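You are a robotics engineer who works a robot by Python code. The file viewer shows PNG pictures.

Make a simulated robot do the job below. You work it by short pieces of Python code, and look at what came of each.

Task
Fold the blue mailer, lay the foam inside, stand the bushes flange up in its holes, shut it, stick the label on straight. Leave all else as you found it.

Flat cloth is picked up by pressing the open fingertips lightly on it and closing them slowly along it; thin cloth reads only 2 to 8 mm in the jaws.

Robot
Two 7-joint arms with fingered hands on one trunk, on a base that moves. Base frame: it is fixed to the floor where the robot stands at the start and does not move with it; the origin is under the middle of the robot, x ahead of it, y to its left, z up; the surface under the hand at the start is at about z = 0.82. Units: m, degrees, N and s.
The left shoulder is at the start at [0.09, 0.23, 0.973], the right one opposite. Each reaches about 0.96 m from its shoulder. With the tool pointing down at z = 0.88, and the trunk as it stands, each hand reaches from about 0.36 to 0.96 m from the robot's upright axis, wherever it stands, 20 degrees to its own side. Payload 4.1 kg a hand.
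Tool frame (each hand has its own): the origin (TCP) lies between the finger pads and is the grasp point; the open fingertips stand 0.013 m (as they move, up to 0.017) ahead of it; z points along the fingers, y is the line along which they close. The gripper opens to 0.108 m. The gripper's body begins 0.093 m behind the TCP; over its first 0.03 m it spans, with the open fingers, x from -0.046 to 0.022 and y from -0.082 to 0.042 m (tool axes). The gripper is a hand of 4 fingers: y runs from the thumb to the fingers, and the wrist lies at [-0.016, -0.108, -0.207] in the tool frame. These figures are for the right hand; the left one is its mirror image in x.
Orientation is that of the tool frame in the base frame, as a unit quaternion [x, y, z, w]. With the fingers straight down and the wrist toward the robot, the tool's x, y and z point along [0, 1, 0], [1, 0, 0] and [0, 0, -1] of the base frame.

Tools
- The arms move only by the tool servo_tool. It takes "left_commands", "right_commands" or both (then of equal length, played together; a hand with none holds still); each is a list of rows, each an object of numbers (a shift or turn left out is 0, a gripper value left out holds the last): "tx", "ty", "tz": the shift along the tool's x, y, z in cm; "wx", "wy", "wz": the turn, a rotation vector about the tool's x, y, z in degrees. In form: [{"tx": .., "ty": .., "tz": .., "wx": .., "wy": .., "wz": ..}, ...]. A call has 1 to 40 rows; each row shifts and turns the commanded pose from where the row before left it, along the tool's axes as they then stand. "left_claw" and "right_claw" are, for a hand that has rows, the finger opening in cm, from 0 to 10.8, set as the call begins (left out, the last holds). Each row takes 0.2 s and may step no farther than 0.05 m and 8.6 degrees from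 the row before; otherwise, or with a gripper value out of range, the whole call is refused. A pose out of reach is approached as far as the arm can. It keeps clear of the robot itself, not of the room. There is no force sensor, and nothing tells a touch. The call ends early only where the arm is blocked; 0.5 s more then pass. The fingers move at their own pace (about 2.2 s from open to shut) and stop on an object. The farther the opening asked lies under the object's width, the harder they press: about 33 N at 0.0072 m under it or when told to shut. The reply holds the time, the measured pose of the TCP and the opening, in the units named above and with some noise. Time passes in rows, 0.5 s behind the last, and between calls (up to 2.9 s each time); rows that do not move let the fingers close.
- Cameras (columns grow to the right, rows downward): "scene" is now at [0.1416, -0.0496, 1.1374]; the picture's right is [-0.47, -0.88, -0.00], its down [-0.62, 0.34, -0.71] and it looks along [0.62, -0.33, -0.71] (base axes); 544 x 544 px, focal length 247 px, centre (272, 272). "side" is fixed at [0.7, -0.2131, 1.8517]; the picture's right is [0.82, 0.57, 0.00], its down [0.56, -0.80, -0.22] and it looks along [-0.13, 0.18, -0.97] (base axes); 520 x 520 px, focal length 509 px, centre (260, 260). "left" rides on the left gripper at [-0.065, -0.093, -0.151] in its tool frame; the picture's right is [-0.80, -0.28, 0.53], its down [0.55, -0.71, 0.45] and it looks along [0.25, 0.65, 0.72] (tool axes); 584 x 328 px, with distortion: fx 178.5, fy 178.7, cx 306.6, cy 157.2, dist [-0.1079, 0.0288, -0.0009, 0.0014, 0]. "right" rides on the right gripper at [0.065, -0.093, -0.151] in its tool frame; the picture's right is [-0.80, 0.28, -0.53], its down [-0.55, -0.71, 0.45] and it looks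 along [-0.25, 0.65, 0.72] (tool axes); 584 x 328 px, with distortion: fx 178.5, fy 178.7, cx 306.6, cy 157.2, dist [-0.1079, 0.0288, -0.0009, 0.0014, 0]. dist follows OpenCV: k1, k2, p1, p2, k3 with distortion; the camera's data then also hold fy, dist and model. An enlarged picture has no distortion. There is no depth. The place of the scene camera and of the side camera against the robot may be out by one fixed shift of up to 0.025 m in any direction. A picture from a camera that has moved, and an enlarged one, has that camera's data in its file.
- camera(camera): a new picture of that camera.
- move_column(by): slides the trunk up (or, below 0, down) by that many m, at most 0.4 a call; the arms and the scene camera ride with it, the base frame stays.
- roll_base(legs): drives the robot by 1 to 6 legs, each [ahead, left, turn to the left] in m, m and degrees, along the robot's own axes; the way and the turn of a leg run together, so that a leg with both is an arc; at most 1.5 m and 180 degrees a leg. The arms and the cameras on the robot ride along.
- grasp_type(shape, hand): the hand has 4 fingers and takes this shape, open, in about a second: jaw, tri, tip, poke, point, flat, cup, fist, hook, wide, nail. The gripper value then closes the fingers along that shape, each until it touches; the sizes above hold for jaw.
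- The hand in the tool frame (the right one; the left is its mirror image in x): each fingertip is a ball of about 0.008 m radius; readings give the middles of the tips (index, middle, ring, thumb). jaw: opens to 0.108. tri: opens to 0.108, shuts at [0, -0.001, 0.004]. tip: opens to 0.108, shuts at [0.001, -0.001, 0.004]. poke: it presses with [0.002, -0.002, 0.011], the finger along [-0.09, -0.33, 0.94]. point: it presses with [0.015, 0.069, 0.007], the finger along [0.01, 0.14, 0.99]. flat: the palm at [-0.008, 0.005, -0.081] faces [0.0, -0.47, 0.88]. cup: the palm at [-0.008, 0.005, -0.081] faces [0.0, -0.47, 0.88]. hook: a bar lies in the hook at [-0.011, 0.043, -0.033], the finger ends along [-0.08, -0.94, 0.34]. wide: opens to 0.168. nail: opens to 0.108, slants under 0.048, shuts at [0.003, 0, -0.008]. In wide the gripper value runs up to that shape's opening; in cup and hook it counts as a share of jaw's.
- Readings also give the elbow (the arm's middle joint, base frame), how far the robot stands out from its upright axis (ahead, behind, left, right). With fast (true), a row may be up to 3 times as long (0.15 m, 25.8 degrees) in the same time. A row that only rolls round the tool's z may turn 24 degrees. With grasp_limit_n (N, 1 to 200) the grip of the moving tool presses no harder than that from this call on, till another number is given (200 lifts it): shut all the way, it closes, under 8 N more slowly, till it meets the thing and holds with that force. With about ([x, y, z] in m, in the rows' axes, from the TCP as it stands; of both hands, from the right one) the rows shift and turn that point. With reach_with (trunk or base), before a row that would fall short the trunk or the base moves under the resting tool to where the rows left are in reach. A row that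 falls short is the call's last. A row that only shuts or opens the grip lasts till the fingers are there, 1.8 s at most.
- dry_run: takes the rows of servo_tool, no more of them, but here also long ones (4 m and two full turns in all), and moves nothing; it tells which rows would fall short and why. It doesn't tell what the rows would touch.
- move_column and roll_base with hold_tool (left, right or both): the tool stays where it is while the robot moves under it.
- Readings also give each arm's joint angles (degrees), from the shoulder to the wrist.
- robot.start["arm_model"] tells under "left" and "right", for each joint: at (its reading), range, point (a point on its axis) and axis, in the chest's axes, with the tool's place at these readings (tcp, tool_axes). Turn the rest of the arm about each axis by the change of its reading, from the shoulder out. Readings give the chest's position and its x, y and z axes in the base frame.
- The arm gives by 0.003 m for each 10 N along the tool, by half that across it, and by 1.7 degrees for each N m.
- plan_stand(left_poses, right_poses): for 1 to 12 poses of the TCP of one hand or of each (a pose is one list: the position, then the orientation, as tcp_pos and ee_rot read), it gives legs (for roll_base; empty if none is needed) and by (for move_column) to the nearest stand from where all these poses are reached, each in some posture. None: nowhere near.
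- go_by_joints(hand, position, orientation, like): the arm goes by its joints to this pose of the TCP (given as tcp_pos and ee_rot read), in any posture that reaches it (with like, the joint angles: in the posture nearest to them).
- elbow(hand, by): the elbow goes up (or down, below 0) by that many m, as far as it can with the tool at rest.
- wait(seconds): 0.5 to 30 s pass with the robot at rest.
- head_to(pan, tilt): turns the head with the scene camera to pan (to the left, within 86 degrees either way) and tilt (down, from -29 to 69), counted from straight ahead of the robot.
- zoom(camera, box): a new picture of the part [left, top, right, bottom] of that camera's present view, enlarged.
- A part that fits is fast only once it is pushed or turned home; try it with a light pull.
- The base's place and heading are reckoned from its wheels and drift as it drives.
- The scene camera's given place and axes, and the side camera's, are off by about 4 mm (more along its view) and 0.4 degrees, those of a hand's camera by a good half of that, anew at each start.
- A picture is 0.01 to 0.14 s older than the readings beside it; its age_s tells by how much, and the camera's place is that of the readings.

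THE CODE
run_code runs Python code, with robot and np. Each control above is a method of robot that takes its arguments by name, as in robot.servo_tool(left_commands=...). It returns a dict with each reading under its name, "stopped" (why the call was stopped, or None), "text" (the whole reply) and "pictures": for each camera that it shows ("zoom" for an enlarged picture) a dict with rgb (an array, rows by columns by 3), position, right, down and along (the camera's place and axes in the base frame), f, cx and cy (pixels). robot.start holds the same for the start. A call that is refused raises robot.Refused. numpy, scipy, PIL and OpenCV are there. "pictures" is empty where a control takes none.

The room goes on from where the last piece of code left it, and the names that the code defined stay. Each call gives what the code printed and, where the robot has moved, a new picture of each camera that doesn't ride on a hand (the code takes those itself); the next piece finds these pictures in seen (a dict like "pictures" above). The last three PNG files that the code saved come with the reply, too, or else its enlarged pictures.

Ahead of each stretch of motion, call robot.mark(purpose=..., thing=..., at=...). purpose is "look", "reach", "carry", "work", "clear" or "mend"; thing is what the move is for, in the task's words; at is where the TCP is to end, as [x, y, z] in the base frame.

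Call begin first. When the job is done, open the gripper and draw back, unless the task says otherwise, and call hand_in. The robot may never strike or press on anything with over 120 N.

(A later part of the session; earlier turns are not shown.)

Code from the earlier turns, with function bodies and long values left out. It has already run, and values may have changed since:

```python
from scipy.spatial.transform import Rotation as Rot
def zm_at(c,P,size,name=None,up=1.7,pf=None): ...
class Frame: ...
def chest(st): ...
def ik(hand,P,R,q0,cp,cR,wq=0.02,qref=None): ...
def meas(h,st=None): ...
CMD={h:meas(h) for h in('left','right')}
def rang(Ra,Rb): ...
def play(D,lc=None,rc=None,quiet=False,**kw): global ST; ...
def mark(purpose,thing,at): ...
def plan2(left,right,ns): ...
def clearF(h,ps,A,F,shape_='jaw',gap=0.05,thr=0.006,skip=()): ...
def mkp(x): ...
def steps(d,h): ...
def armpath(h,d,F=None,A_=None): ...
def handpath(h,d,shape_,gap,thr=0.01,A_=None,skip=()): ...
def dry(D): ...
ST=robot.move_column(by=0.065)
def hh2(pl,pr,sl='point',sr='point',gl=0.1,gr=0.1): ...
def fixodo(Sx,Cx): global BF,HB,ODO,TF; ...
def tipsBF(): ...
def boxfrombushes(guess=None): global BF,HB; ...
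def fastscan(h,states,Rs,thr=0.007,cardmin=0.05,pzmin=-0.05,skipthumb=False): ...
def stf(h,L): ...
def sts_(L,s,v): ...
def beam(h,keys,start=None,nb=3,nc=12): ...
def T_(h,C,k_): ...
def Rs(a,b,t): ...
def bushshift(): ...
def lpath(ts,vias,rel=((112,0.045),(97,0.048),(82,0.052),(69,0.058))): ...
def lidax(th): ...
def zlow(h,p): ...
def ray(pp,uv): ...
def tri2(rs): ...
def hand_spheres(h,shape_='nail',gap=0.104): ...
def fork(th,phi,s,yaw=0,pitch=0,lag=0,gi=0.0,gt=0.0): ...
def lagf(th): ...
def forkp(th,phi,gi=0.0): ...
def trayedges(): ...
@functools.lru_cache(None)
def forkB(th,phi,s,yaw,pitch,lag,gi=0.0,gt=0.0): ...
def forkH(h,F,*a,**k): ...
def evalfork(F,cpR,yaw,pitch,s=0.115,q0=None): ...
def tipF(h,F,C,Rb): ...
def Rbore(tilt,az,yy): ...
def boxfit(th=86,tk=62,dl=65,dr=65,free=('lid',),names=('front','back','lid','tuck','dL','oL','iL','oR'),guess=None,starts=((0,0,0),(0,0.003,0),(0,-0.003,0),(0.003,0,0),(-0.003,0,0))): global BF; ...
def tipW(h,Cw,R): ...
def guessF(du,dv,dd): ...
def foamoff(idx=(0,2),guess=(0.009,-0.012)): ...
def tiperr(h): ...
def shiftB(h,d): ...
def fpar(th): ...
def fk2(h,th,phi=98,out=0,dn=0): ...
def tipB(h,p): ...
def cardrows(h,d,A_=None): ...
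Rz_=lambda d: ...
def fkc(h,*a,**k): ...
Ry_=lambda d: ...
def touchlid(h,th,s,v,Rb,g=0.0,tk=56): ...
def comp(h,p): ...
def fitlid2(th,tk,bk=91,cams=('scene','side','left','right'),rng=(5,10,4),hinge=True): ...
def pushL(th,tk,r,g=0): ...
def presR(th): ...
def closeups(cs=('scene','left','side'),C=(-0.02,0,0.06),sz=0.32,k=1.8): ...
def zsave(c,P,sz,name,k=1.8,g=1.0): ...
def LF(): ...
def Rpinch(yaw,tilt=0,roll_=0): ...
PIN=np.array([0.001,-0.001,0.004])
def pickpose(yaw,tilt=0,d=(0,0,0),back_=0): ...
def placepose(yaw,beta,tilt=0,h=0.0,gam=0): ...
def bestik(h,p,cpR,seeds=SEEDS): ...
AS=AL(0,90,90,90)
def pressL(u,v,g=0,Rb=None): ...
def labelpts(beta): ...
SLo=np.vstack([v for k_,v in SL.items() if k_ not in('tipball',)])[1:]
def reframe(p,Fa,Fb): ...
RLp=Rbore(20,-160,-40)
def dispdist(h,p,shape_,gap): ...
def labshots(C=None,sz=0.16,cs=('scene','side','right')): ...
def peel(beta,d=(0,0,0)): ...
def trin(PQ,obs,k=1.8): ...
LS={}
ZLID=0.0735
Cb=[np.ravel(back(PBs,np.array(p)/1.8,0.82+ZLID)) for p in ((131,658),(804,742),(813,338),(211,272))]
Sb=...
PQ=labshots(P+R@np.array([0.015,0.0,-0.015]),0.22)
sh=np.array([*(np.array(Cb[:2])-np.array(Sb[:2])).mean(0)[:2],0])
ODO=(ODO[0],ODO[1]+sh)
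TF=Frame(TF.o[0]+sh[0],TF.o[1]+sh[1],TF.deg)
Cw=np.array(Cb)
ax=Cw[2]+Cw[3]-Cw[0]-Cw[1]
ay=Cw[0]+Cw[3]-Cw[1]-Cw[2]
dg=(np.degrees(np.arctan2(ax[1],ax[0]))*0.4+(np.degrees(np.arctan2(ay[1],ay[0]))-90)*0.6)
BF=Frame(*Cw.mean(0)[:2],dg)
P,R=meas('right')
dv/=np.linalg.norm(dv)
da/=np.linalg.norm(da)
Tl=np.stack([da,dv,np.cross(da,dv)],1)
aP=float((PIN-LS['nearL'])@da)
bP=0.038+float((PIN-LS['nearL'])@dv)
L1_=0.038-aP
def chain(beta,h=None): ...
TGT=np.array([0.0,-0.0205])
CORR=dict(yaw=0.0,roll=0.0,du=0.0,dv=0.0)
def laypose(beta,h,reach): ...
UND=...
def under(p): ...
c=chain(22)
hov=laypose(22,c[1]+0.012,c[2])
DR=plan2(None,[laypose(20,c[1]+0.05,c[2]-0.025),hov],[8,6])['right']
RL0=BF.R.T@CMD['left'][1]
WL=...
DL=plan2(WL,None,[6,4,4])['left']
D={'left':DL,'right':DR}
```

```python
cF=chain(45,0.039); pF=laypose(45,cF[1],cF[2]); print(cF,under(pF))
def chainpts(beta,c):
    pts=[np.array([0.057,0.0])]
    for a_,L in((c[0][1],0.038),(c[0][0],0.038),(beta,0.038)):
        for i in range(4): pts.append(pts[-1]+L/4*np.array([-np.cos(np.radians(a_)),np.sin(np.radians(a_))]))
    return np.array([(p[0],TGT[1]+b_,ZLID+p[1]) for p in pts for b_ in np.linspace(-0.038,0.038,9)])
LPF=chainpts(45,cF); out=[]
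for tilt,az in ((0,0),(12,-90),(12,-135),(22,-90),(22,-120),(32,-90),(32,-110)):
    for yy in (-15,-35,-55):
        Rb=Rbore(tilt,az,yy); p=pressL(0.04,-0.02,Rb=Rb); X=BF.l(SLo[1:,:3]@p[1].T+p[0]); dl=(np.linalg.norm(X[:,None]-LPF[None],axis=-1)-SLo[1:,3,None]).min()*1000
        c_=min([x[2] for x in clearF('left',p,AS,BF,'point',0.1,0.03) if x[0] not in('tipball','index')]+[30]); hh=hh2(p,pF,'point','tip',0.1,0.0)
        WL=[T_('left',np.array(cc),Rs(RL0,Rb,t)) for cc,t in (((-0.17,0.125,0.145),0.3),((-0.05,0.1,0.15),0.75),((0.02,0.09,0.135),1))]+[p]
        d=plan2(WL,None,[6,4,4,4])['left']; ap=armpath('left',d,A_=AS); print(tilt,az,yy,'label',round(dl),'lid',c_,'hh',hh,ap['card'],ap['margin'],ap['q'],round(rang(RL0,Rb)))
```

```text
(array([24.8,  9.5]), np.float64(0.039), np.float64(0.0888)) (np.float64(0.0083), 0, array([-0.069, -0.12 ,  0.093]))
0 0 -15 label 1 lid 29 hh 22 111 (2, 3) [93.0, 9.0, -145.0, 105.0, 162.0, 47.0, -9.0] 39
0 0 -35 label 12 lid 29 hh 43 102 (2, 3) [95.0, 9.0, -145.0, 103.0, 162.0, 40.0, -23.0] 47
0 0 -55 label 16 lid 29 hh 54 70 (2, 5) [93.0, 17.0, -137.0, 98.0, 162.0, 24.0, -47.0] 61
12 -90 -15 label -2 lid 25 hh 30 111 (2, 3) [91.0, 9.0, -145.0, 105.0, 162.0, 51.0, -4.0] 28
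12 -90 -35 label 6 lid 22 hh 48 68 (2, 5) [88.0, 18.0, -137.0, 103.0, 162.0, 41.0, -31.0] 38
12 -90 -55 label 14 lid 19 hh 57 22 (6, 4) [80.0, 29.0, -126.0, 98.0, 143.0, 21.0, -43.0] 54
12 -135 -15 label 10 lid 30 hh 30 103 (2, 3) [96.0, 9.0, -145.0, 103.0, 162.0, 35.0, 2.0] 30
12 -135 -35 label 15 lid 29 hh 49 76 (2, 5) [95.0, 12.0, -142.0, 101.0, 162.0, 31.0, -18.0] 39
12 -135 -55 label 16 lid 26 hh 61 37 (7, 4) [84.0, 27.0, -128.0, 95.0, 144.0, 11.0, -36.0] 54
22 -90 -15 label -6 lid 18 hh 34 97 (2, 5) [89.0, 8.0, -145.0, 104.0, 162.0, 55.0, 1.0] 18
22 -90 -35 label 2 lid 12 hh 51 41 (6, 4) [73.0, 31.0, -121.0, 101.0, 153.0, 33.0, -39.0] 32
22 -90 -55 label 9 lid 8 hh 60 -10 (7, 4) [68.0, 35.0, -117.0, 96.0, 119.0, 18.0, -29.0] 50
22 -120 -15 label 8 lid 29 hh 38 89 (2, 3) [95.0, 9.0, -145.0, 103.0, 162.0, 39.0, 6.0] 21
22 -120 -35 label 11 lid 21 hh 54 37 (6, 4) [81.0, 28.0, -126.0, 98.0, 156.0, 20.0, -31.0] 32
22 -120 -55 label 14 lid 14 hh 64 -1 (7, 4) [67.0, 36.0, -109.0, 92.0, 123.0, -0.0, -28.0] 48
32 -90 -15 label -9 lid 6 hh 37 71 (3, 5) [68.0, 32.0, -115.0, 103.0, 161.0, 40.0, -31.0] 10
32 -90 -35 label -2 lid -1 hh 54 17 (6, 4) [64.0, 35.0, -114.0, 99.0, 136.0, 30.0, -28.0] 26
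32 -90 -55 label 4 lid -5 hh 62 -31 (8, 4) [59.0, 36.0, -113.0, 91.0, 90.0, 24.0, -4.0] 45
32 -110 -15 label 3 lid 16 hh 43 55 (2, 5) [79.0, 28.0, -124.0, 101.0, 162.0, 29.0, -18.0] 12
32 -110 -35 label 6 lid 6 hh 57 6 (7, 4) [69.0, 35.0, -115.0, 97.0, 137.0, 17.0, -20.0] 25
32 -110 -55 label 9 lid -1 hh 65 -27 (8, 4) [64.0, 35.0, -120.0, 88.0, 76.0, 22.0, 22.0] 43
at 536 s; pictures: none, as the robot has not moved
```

```python
WL=[T_('left',np.array(c_),Rs(RL0,RLp,t)) for c_,t in (((-0.17,0.125,0.145),0.4),((-0.05,0.1,0.155),0.8),((0.02,0.09,0.135),1))]
test=plan2(WL+[pressL(0.04,-0.02),pressL(-0.045,-0.02),pressL(0.045,0.01),pressL(-0.045,-0.05)],None,[6,4,4,4,3,3,3])['left']; print(dry({'left':test}),cardrows('left',test,AS))
p=pressL(0.04,-0.02); X=BF.l(SLo[1:,:3]@p[1].T+p[0]); print((np.linalg.norm(X[:,None]-LPF[None],axis=-1)-SLo[1:,3,None]).min(),hh2(p,pF,'point','tip',0.1,0.0))
DL=plan2(WL,None,[6,4,4])['left']; D={'left':DL,'right':DR}
mark('carry','label',DR[-1][0]); play(D)
PQ=labshots(BF.w([0.01,-0.02,0.1]),0.2,cs=('scene','side','left')); PQ['right']=zm_at('right',BF.w([0.03,-0.02,0.09]),0.16)
```

```text
every row is in reach [140, 140, 139, 138, 136, 137, 122, 103, 88, 80, 75, 74, 78, 87, 103, 131, 161, 175, 171, 168, 168, 159, 148, 148, 154, 168, 198]
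0.016094926667512922 57
t 539.1 rows 14
left BF [-0.0177  0.1458  0.141 ] err mm [ 1.5 -0.8 -0.7] deg [-0.1  0.  -0.2] gap 0.1038 point q [94.5, 37.8, -135.6, 106.5, 150.8, 5.5, -27.2] elbow [-0.1   0.35  0.67]
right BF [-0.0267 -0.04    0.1433] err mm [-1.1 -1.5  0.7] deg [ 0.  -0.1 -0.3] gap 0.0 tip q [41.4, 53.9, -95.6, 99.0, -16.0, 14.9, -94.4] elbow [-0.14 -0.51  0.44]
at 539 s; pictures: scene, side, l_scene.png, l_side.png, l_left.png
```

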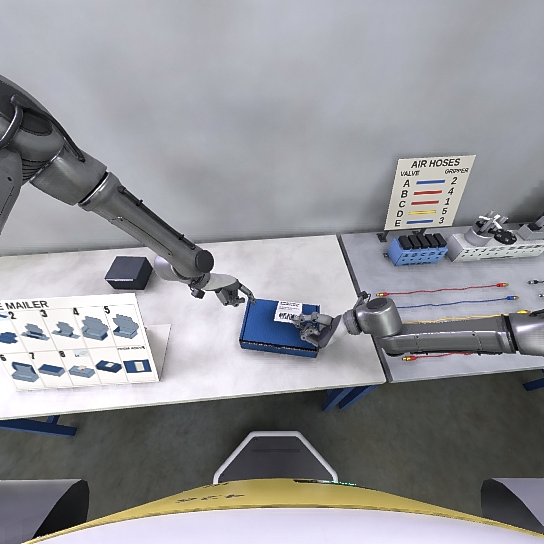

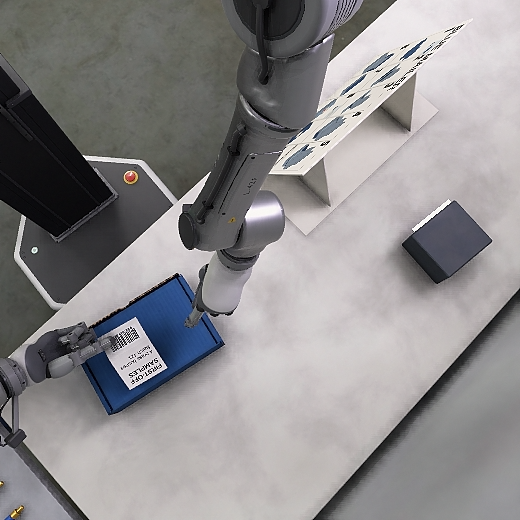

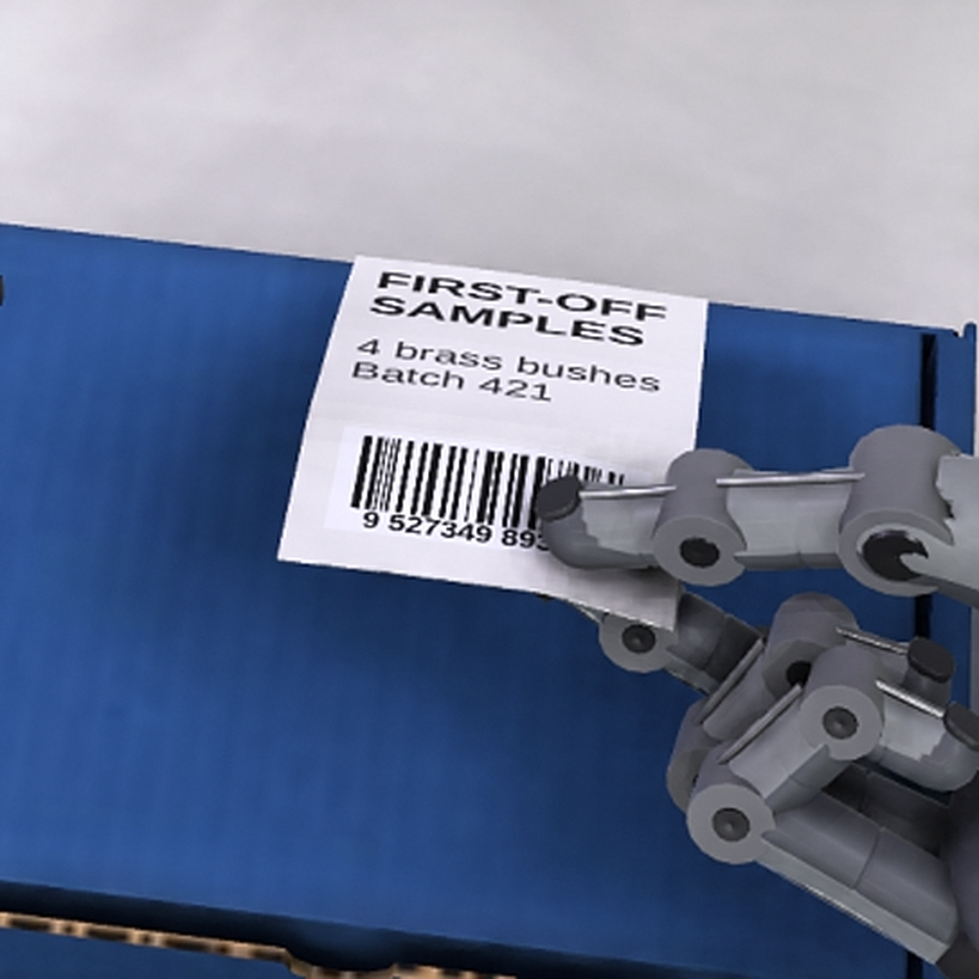

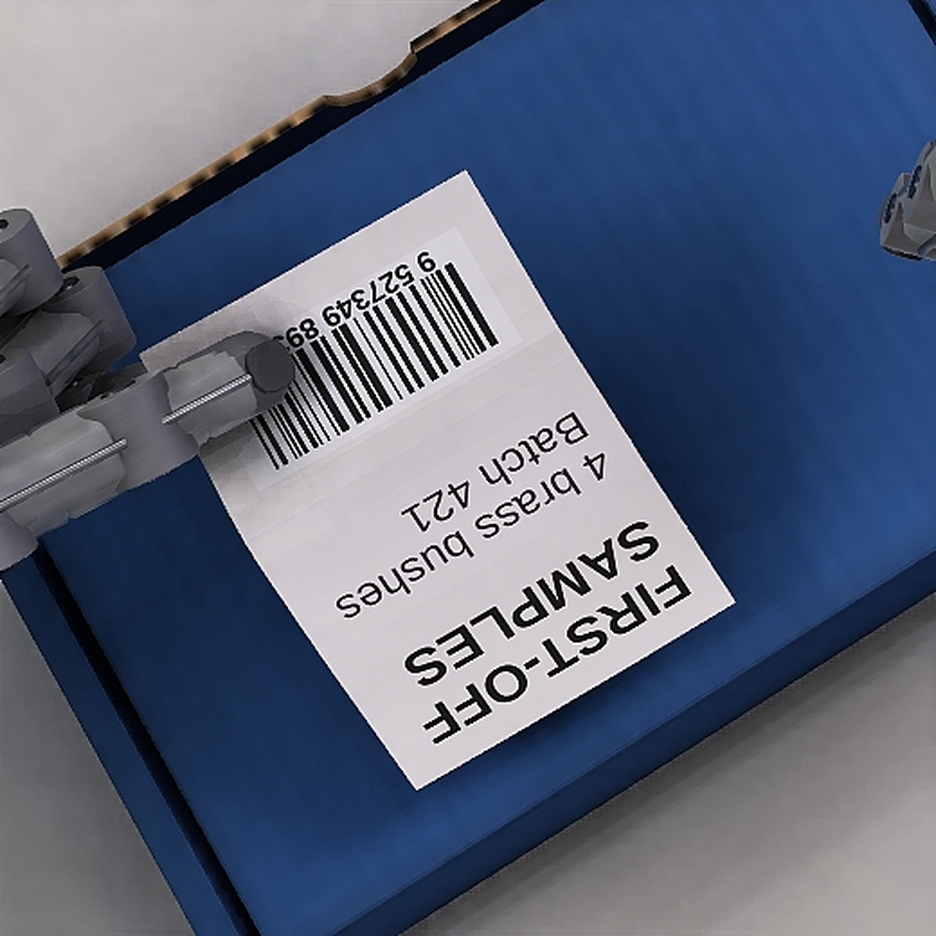

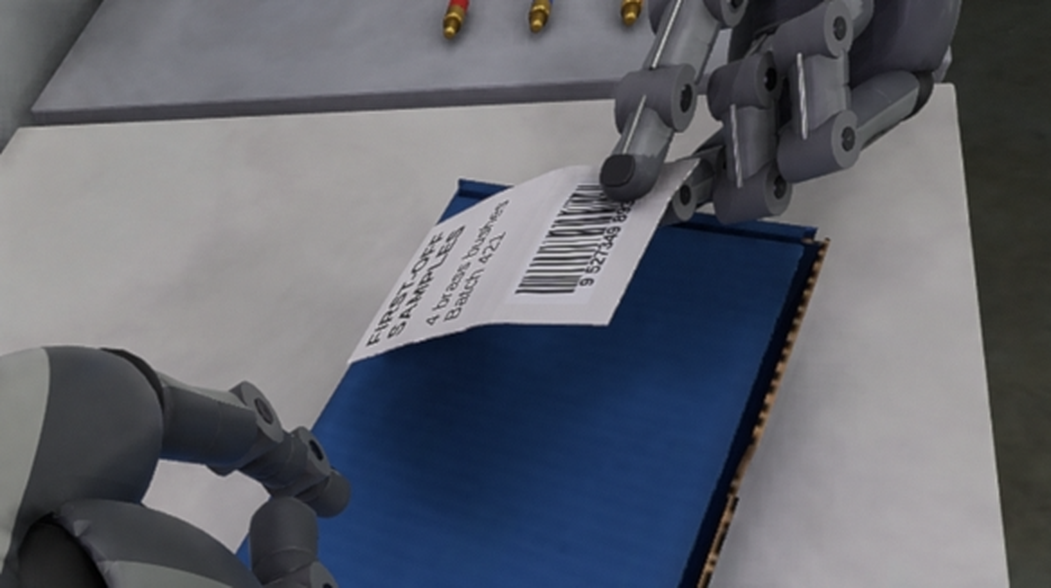

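```python
def labelrep(obs):
    C={}
    for n,o in obs.items():
        X,e=trin(PQ,o); C[n]=BF.l(X); print(n,C[n].round(4),e)
    for a,b in(('farL','farR'),('nearL','nearR')):
        if a in C and b in C: d=C[a]-C[b]; print(a,'edge yaw',round(np.degrees(np.arctan2(-d[0],d[1])),2),'roll',round(np.degrees(np.arctan2(d[2],d[1])),2),'mid',((C[a]+C[b])/2).round(4))
    for a,b in(('farL','nearL'),('farR','nearR')):
        if a in C and b in C: d=C[a]-C[b]; print(a,'side yaw',round(np.degrees(np.arctan2(d[1],d[0])),2))
    return C
C=labelrep(dict(farL=dict(scene=(356,255),side=(735,603)),farR=dict(scene=(709,299),side=(416,791)),nearL=dict(scene=(277,559),side=(466,170)),nearR=dict(scene=(675,631),side=(140,354))))
print(BF.l(trin(PQ,dict(scene=(356,255),side=(735,603),left=(348,363)))[0]),BF.l(trin(PQ,dict(scene=(277,559),side=(466,170),left=(608,324)))[0]))
P,R=meas('right'); print(BF.l(P+R@PIN),BF.l(CMD['right'][0]+CMD['right'][1]@PIN))
```

```text
farL [0.0648 0.0131 0.0953] [0.0004 0.0004]
farR [ 0.0621 -0.0627  0.0974] [0.0003 0.0003]
nearL [-0.0345  0.0181  0.1477] [0.0002 0.0002]
nearR [-0.0385 -0.0572  0.1448] [0.0001 0.0001]
farL edge yaw -2.02 roll -1.6 mid [ 0.0634 -0.0248  0.0964]
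nearL edge yaw -2.98 roll 2.24 mid [-0.0365 -0.0195  0.1462]
farL side yaw -2.89
farR side yaw -3.17
[0.0644 0.0129 0.093 ] [-0.0349  0.0182  0.1462]
[-0.0245 -0.0363  0.1437] [-0.0234 -0.0348  0.143 ]
at 539 s; pictures: none, as the robot has not moved
```

```python
CORR.update(spin=2.6,roll=0.5,du=0.001,dv=-0.0005)
def laypose(beta,h,reach):
    Rl=Rz_(CORR['spin'])@Rot.from_euler('x',CORR['roll'],degrees=True).as_matrix()@Ry_(beta); far=np.array([TGT[0]+0.057+CORR['du'],TGT[1]+CORR['dv'],ZLID])
    C=far+np.array([-reach,bP,h]); R=BF.R@Rl@Tl.T; return BF.w(C)-R@PIN,R
p=laypose(30,0.063,0.083); D=plan2([T_('left',np.array([0.04,0.06,0.12]),RLp)],[p],[3]); print(dry(D),under(p))
mark('carry','label',p[0]); play(D)
PQ=labshots(BF.w([0.01,-0.02,0.1]),0.2,cs=('scene','side','left'))
```

```text
every row is in reach (np.float64(0.0226), 0, array([-0.052, -0.122,  0.107]))
t 541.0 rows 3
left BF [0.0007 0.1163 0.126 ] err mm [-0.1 -0.3 -0.7] deg [-0.2 -0.  -0.2] gap 0.1038 point q [93.5, 32.5, -134.5, 101.7, 151.4, 5.2, -24.6] elbow [-0.08  0.32  0.65]
right BF [-0.0267 -0.0404  0.1362] err mm [ 0.3 -1.4 -0.1] deg [-0.  -0.  -0.1] gap 0.0 tip q [46.3, 52.4, -100.9, 94.8, -10.6, 23.5, -91.8] elbow [-0.12 -0.5   0.45]
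at 541 s; pictures: scene, side, l_scene.png, l_side.png, l_left.png
```

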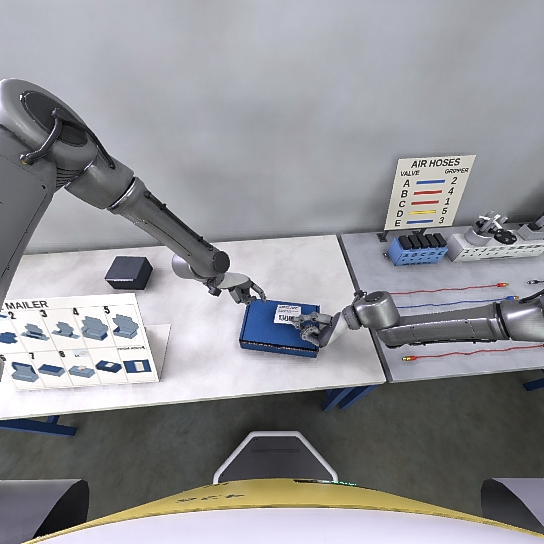

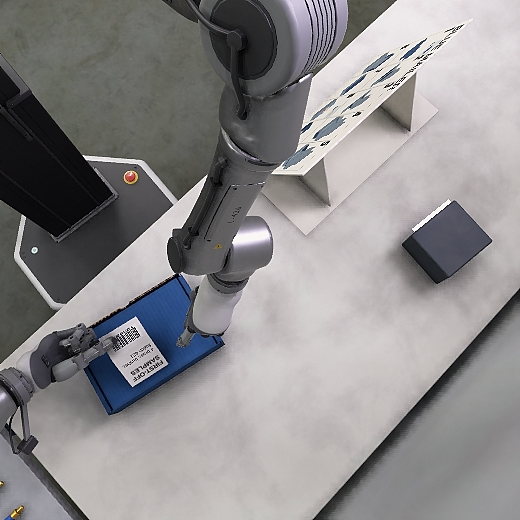

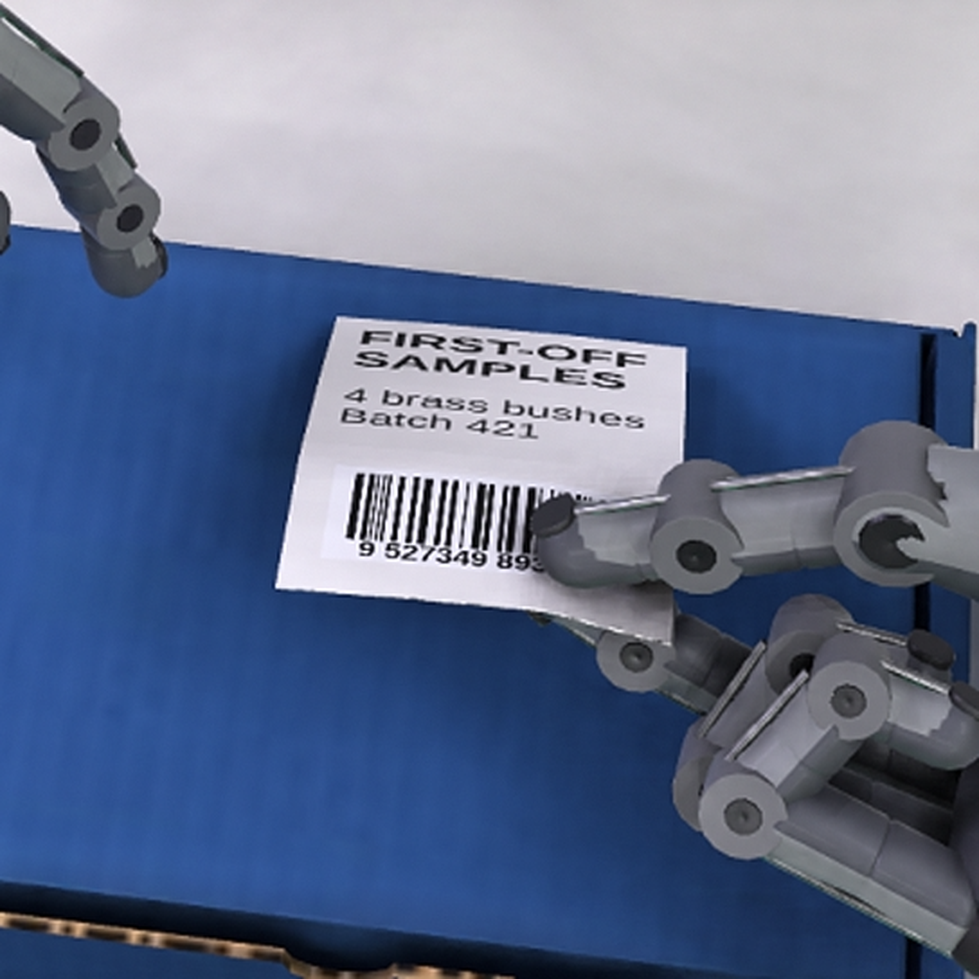

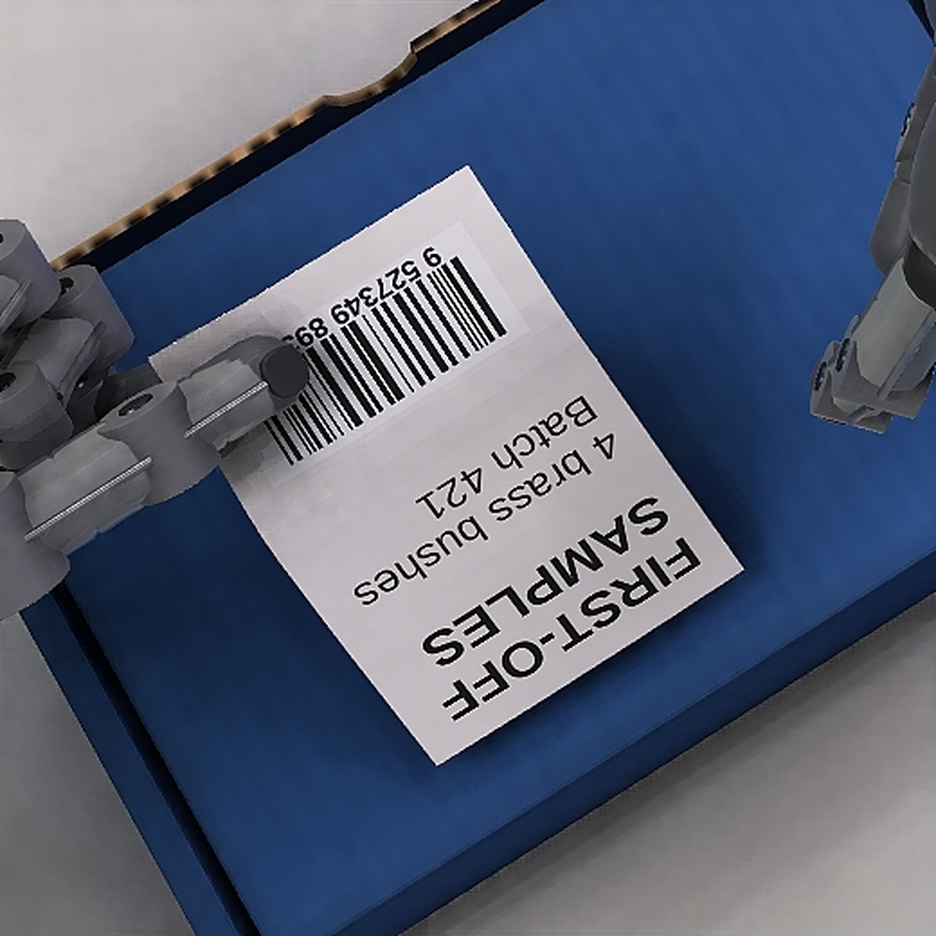

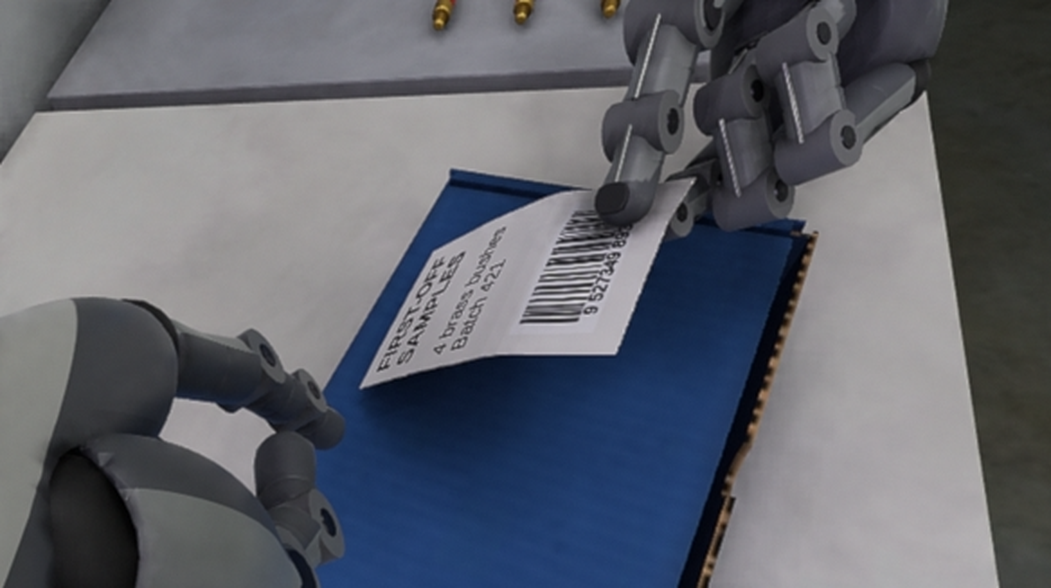

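```python
import inspect
print(CORR, TGT, ZLID)
print(labelrep(dict(farL=dict(scene=(336,316),side=(743,570)),farR=dict(scene=(686,347),side=(437,766)),nearL=dict(scene=(275,588),side=(469,165)),nearR=dict(scene=(673,643),side=(148,358)))))
```

```text
{'yaw': 0.0, 'roll': 0.5, 'du': 0.001, 'dv': -0.0005, 'spin': 2.6} [ 0.     -0.0205] 0.0735
farL [0.0581 0.0161 0.0802] [0.0005 0.0005]
farR [ 0.0584 -0.0596  0.0827] [0.0003 0.0003]
nearL [-0.0368  0.018   0.1402] [0.0001 0.0001]
nearR [-0.0381 -0.0575  0.1391] [0.0001 0.0001]
farL edge yaw 0.26 roll -1.89 mid [ 0.0582 -0.0218  0.0815]
nearL edge yaw -1.03 roll 0.79 mid [-0.0375 -0.0197  0.1397]
farL side yaw -1.16
farR side yaw -1.27
{'farL': array([0.0581, 0.0161, 0.0802]), 'farR': array([ 0.0584, -0.0596,  0.0827]), 'nearL': array([-0.0368,  0.018 ,  0.1402]), 'nearR': array([-0.0381, -0.0575,  0.1391])}
at 541 s; pictures: none, as the robot has not moved
```

```python
CORR['spin']=3.3; CORR['du']=0.0003
WR=[laypose(31,0.058,0.083),laypose(38,0.048,0.087),laypose(45,0.039,0.0895)]
for w in WR: print(under(w))
D=plan2(None,WR,[3,4,4])
print(steps(D['right'],'right'),min(under(p)[0] for p in D['right']))
print(dry(D))
mark('carry','label',WR[-1][0])
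play(D)
PQ=labshots(BF.w([0.0,-0.02,0.09]),0.17,('scene','side','left'))
```

```text
(np.float64(0.0182), 0, array([-0.052, -0.122,  0.103]))
(np.float64(0.0122), 0, array([-0.059, -0.122,  0.097]))
(np.float64(0.0075), 0, array([-0.064, -0.123,  0.092]))
(np.float64(0.0029), np.float64(1.8)) 0.0075
every row is in reach
t 543.7 rows 11
right BF [-0.0343 -0.0396  0.1137] err mm [-0.1 -0.6  0.8] deg [0.1 0.1 0. ] gap 0.0 tip q [49.1, 48.6, -106.0, 87.6, -5.9, 35.0, -83.0] elbow [-0.1  -0.47  0.45]
at 544 s; pictures: scene, side, l_scene.png, l_side.png, l_left.png
```

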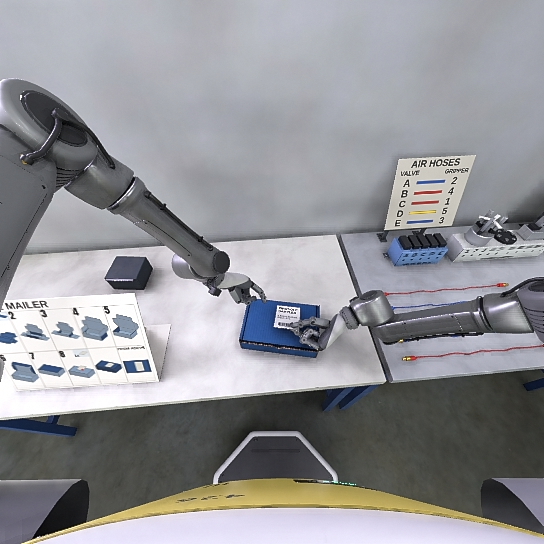

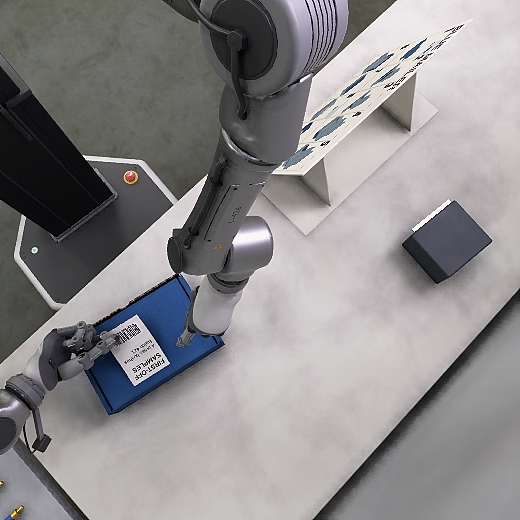

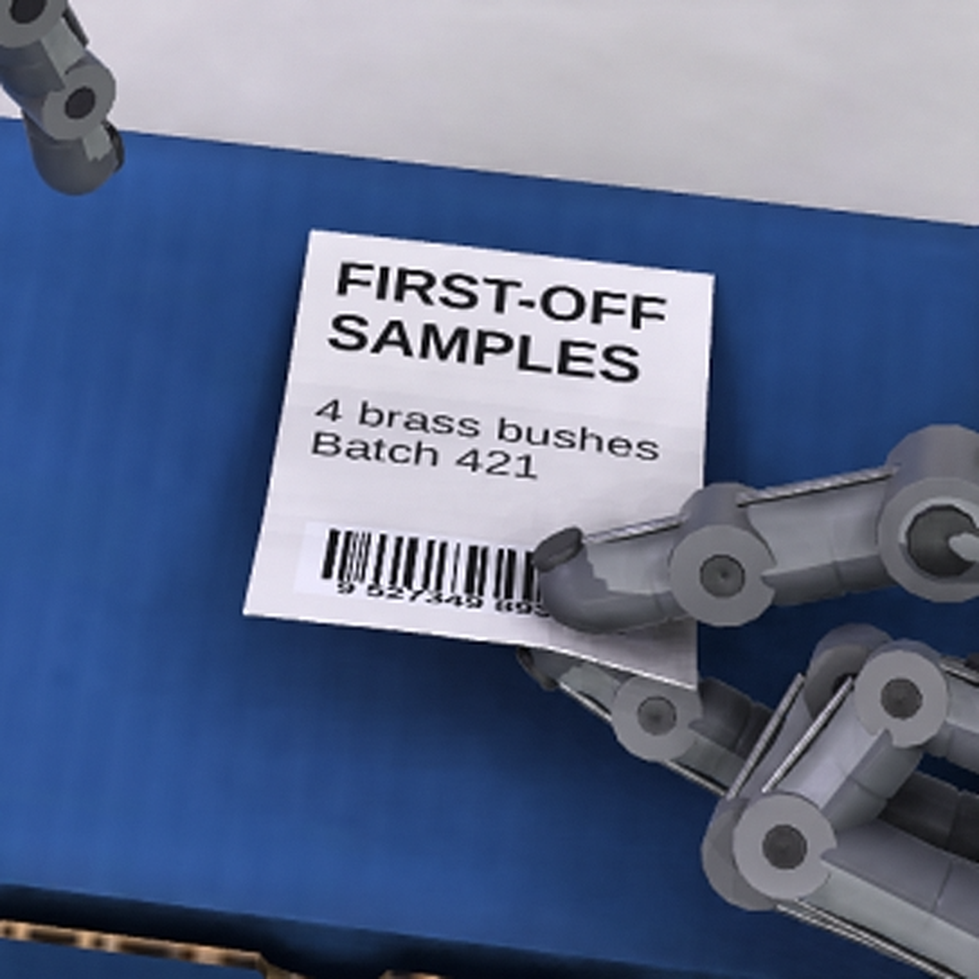

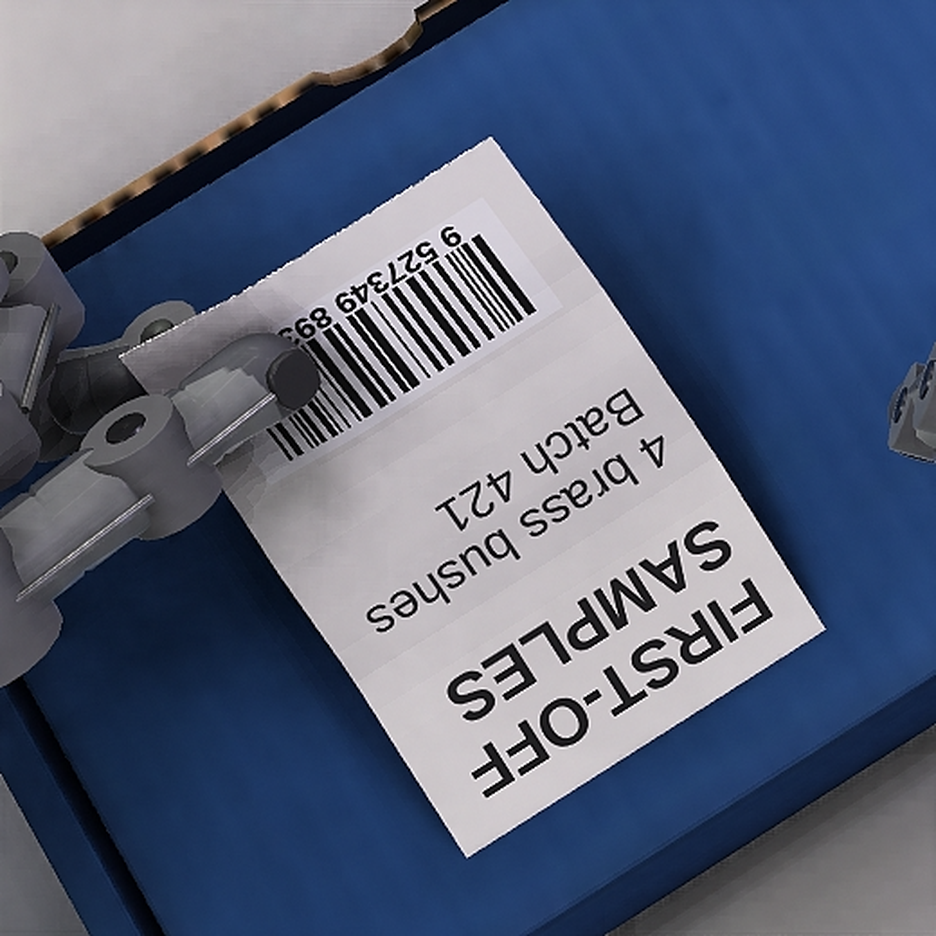

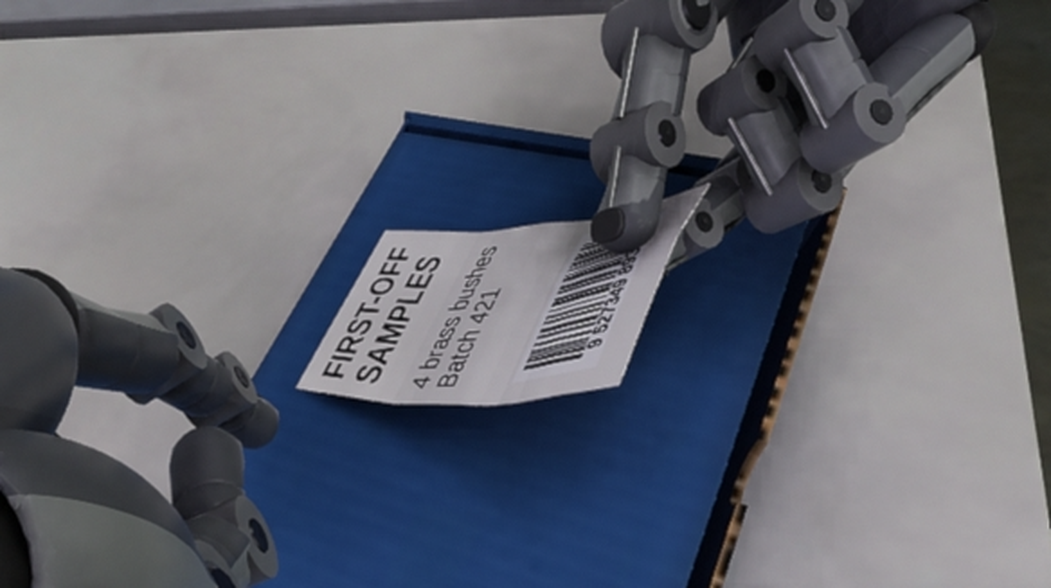

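```python
C=labelrep(dict(farL=dict(scene=(311,230),side=(825,629),left=(296,389)),farR=dict(scene=(714,275),side=(467,857),left=(385,230)),nearL=dict(scene=(244,613),side=(491,137),left=(621,386)),nearR=dict(scene=(696,688),side=(119,355),left=(711,184))))
def bp(c,uv,z=ZLID,k=1.8):
    p=PQ[c]; d=np.array(p['along'])+np.array(p['right'])*(uv[0]/k-p['cx'])/p['f']+np.array(p['down'])*(uv[1]/k-p['cy'])/p['f']
    o=np.array(p['position']); zz=BF.w([0,0,z])[2]; return BF.l(o+d*(zz-o[2])/d[2])
def yawof(c,a,b,z=ZLID):
    A,B=bp(c,a,z),bp(c,b,z); d=A-B
    if abs(d[1])>abs(d[0]):
        d=d*np.sign(d[1]); y=np.degrees(np.arctan2(-d[0],d[1]))
    else:
        d=d*np.sign(d[0]); y=np.degrees(np.arctan2(d[1],d[0]))
    return round(y,2),A.round(4),B.round(4)
print('scene label',yawof('scene',(311,230),(714,275)))
print('scene back',yawof('scene',(0,117),(979,226)))
print('side label',yawof('side',(825,629),(467,857)))
print('side front',yawof('side',(510,0),(65,272)))
print('left label',yawof('left',(296,389),(385,230)))
print('left back',yawof('left',(254,376),(403,128)))
```

```text
farL [0.0584 0.0183 0.0723] [0.0009 0.0007 0.0009]
farR [ 0.0583 -0.0577  0.0728] [0.0006 0.0005 0.0006]
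nearL [-0.043   0.0184  0.1213] [0.0009 0.0006 0.0011]
nearR [-0.0455 -0.057   0.1183] [0.0009 0.0007 0.0009]
farL edge yaw -0.08 roll -0.39 mid [ 0.0584 -0.0197  0.0726]
nearL edge yaw -1.85 roll 2.27 mid [-0.0442 -0.0193  0.1198]
farL side yaw -0.07
farR side yaw -0.38
scene label (np.float64(-0.08), array([0.0587, 0.0184, 0.0735]), array([ 0.0586, -0.0575,  0.0735]))
scene back (np.float64(-0.16), array([0.0759, 0.0804, 0.0735]), array([ 0.0753, -0.1063,  0.0735]))
side label (np.float64(-0.15), array([0.0583, 0.0177, 0.0735]), array([ 0.0581, -0.058 ,  0.0735]))
side front (np.float64(-0.3), array([-0.0746,  0.027 ,  0.0735]), array([-0.0751, -0.0686,  0.0735]))
left label (np.float64(0.35), array([0.0571, 0.0197, 0.0735]), array([ 0.0575, -0.0564,  0.0735]))
left back (np.float64(-0.3), array([0.0739, 0.0197, 0.0735]), array([ 0.0732, -0.1097,  0.0735]))
at 544 s; pictures: none, as the robot has not moved
```

```python
WL=[pressL(0.042,-0.005,0.022),pressL(0.042,-0.02,0.008),pressL(0.042,-0.02,0.001),pressL(0.042,-0.02,-0.0025),pressL(0.042,-0.02,-0.0025)]
WR=[CMD['right'],CMD['right'],laypose(45,0.039,0.087),laypose(45,0.039,0.0865),laypose(45,0.039,0.0865)]
D=plan2(WL,WR,[4,3,3,2,2])
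print(steps(D['left'],'left'),dry(D))
print([hh2(a,b,'point','tip',0.1,0.0) for a,b in list(zip(D['left'],D['right']))[::4]])
mark('work','label',WL[-1][0])
play(D)
print(tipsBF('left') if True else '')
PQ=labshots(BF.w([0.0,-0.02,0.09]),0.17,('scene','side','left'))
```

```text
(np.float64(0.0218), np.float64(0.0)) every row is in reach
[88, 64, 58, 57]
t 547.7 rows 14
left BF [0.0039 0.0364 0.0874] err mm [ 1.1 -0.2  1. ] deg [-0.1  0.1 -0.1] gap 0.0 point q [92.1, 18.3, -136.7, 95.0, 151.4, 10.8, -15.8] elbow [-0.06  0.23  0.62]
right BF [-0.0316 -0.0387  0.115 ] err mm [-0.5  0.4  2.1] deg [ 0.1  0.1 -0.1] gap 0.0 tip q [48.9, 48.0, -106.0, 86.4, -5.7, 35.5, -83.1] elbow [-0.1  -0.47  0.45]
Traceback (most recent call last):
  File "code382", line 9, in <module>
    print(tipsBF('left') if True else '')
          ~~~~~~^^^^^^^^
TypeError: tipsBF() takes 0 positional arguments but 1 was given
at 548 s; pictures: scene, side
```

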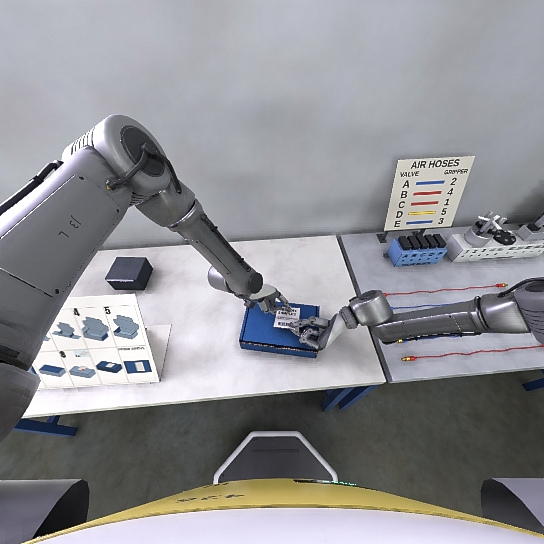

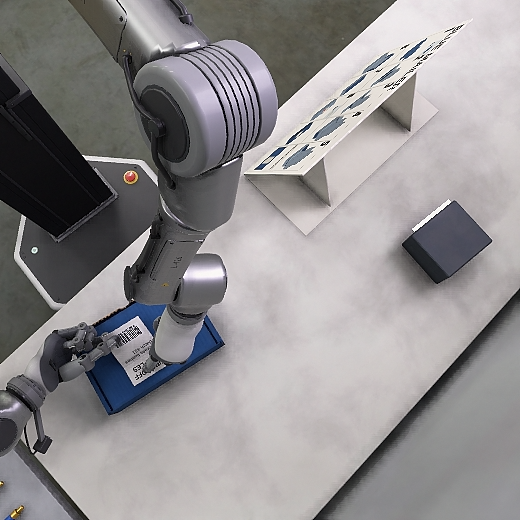

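```python
print(tipsBF())
PQ=labshots(BF.w([0.0,-0.02,0.09]),0.17,('scene','right','left'))
```

```text
{'left': array([ 0.0446, -0.0209,  0.0808]), 'right': array([-0.0323, -0.0351,  0.1092])}
at 548 s; pictures: l_scene.png, l_right.png, l_left.png
```

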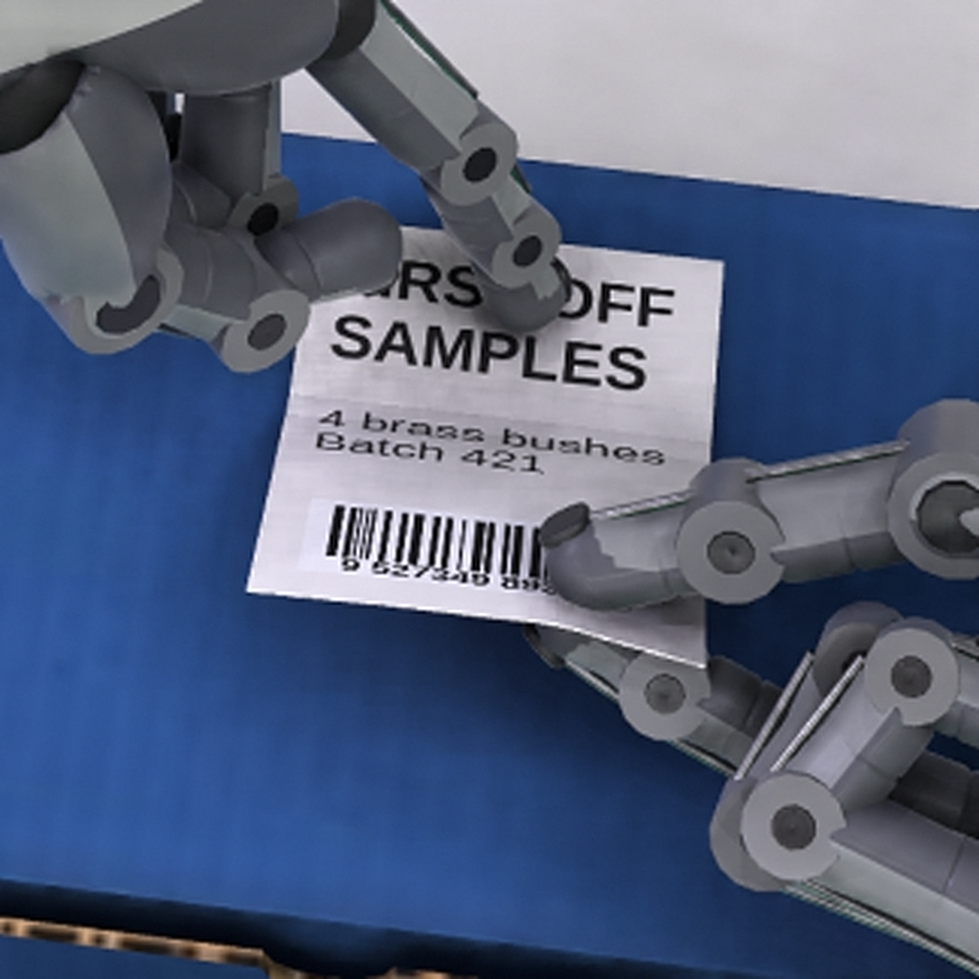

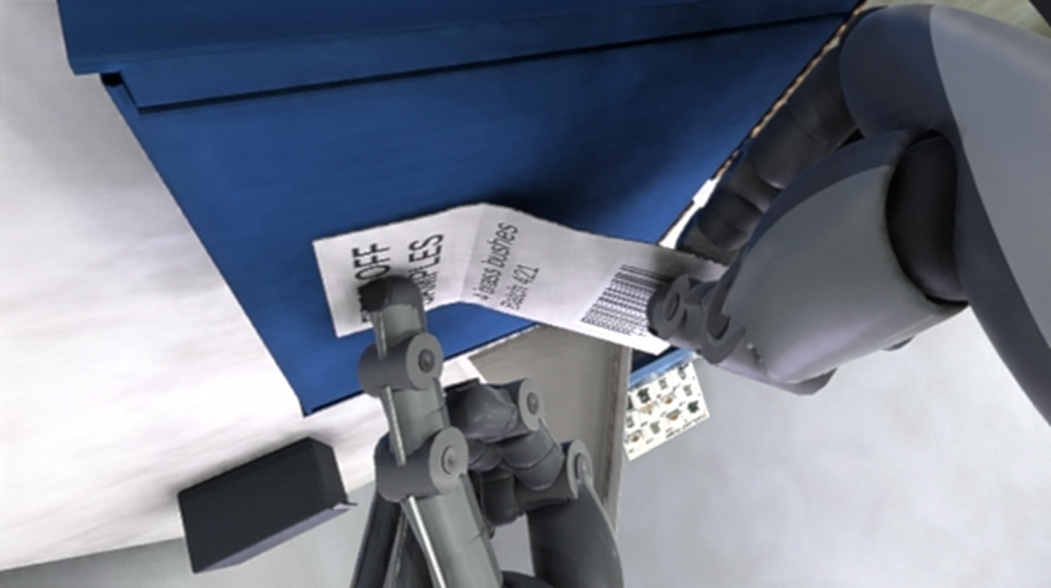

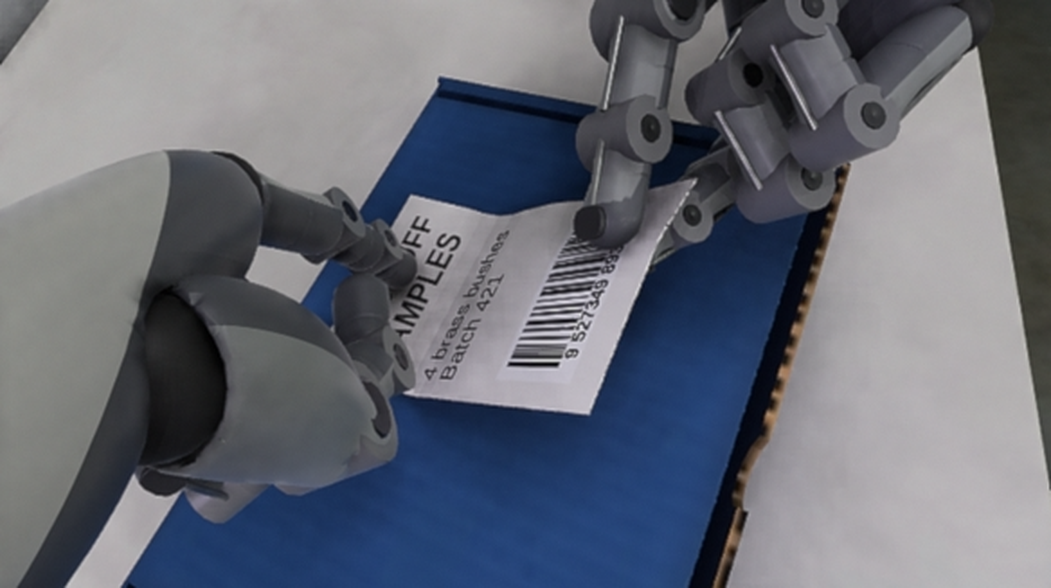

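```python
print('scene label far',yawof('scene',(404,226),(724,262)))
print('scene label right side',yawof('scene',(724,262),(712,442)))
print('scene crease',yawof('scene',(288,396),(712,442)))
print('scene back',yawof('scene',(283,133),(979,210)))
print('right label far',yawof('right',(337,337),(312,240)))
print('right label side',yawof('right',(312,240),(482,203)))
print('right lid back',yawof('right',(304,414),(140,160)))
print('right lid side',yawof('right',(140,112),(800,17)))
PQ['side']=zsave('side',BF.w([0.0,-0.02,0.08]),0.17,'l_side.png')
print(ST['right_fingertips'], ST['left_fingertips'])
print((BF.R.T@CMD['right'][1]).round(2))
print(UND)
```

```text
scene label far (np.float64(-0.14), array([0.0586, 0.0017, 0.0735]), array([ 0.0585, -0.0575,  0.0735]))
scene label right side (np.float64(0.11), array([ 0.0585, -0.0575,  0.0735]), array([ 0.0216, -0.0576,  0.0735]))
scene crease (np.float64(0.33), array([0.0212, 0.0189, 0.0735]), array([ 0.0216, -0.0576,  0.0735]))
scene back (np.float64(-0.12), array([0.0756, 0.0264, 0.0735]), array([ 0.0753, -0.1038,  0.0735]))
right label far (np.float64(-0.02), array([0.0591, 0.0158, 0.0735]), array([ 0.059 , -0.0602,  0.0735]))
right label side (np.float64(-6.56), array([ 0.059 , -0.0602,  0.0735]), array([ 0.0202, -0.0558,  0.0735]))
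right lid back (np.float64(0.11), array([0.0773, 0.1047, 0.0735]), array([ 0.0777, -0.1033,  0.0735]))
right lid side (np.float64(0.3), array([ 0.0748, -0.1149,  0.0735]), array([-0.0544, -0.1155,  0.0735]))
[[0.0033, 0.0045, 0.0039], [-0.01, -0.0028, -0.0623], [-0.0272, -0.0056, -0.0709], [0.0012, -0.0063, 0.0036]] [[-0.0151, 0.0689, -0.0001], [0.011, -0.0084, -0.062], [0.0263, -0.0093, -0.067], [-0.0107, 0.034, -0.0288]]
[[ 0.65 -0.75  0.14]
 [-0.15  0.05  0.99]
 [-0.75 -0.66 -0.08]]
[[ 0.009   0.032  -0.085   0.011 ]
 [-0.011   0.032  -0.085   0.011 ]
 [-0.032   0.028  -0.089   0.01  ]
 [ 0.012   0.028  -0.1     0.012 ]
 [ 0.005   0.024  -0.043   0.009 ]
 [ 0.003   0.012  -0.017   0.0085]
 [ 0.068  -0.099  -0.158   0.02  ]]
at 548 s; pictures: l_side.png
```

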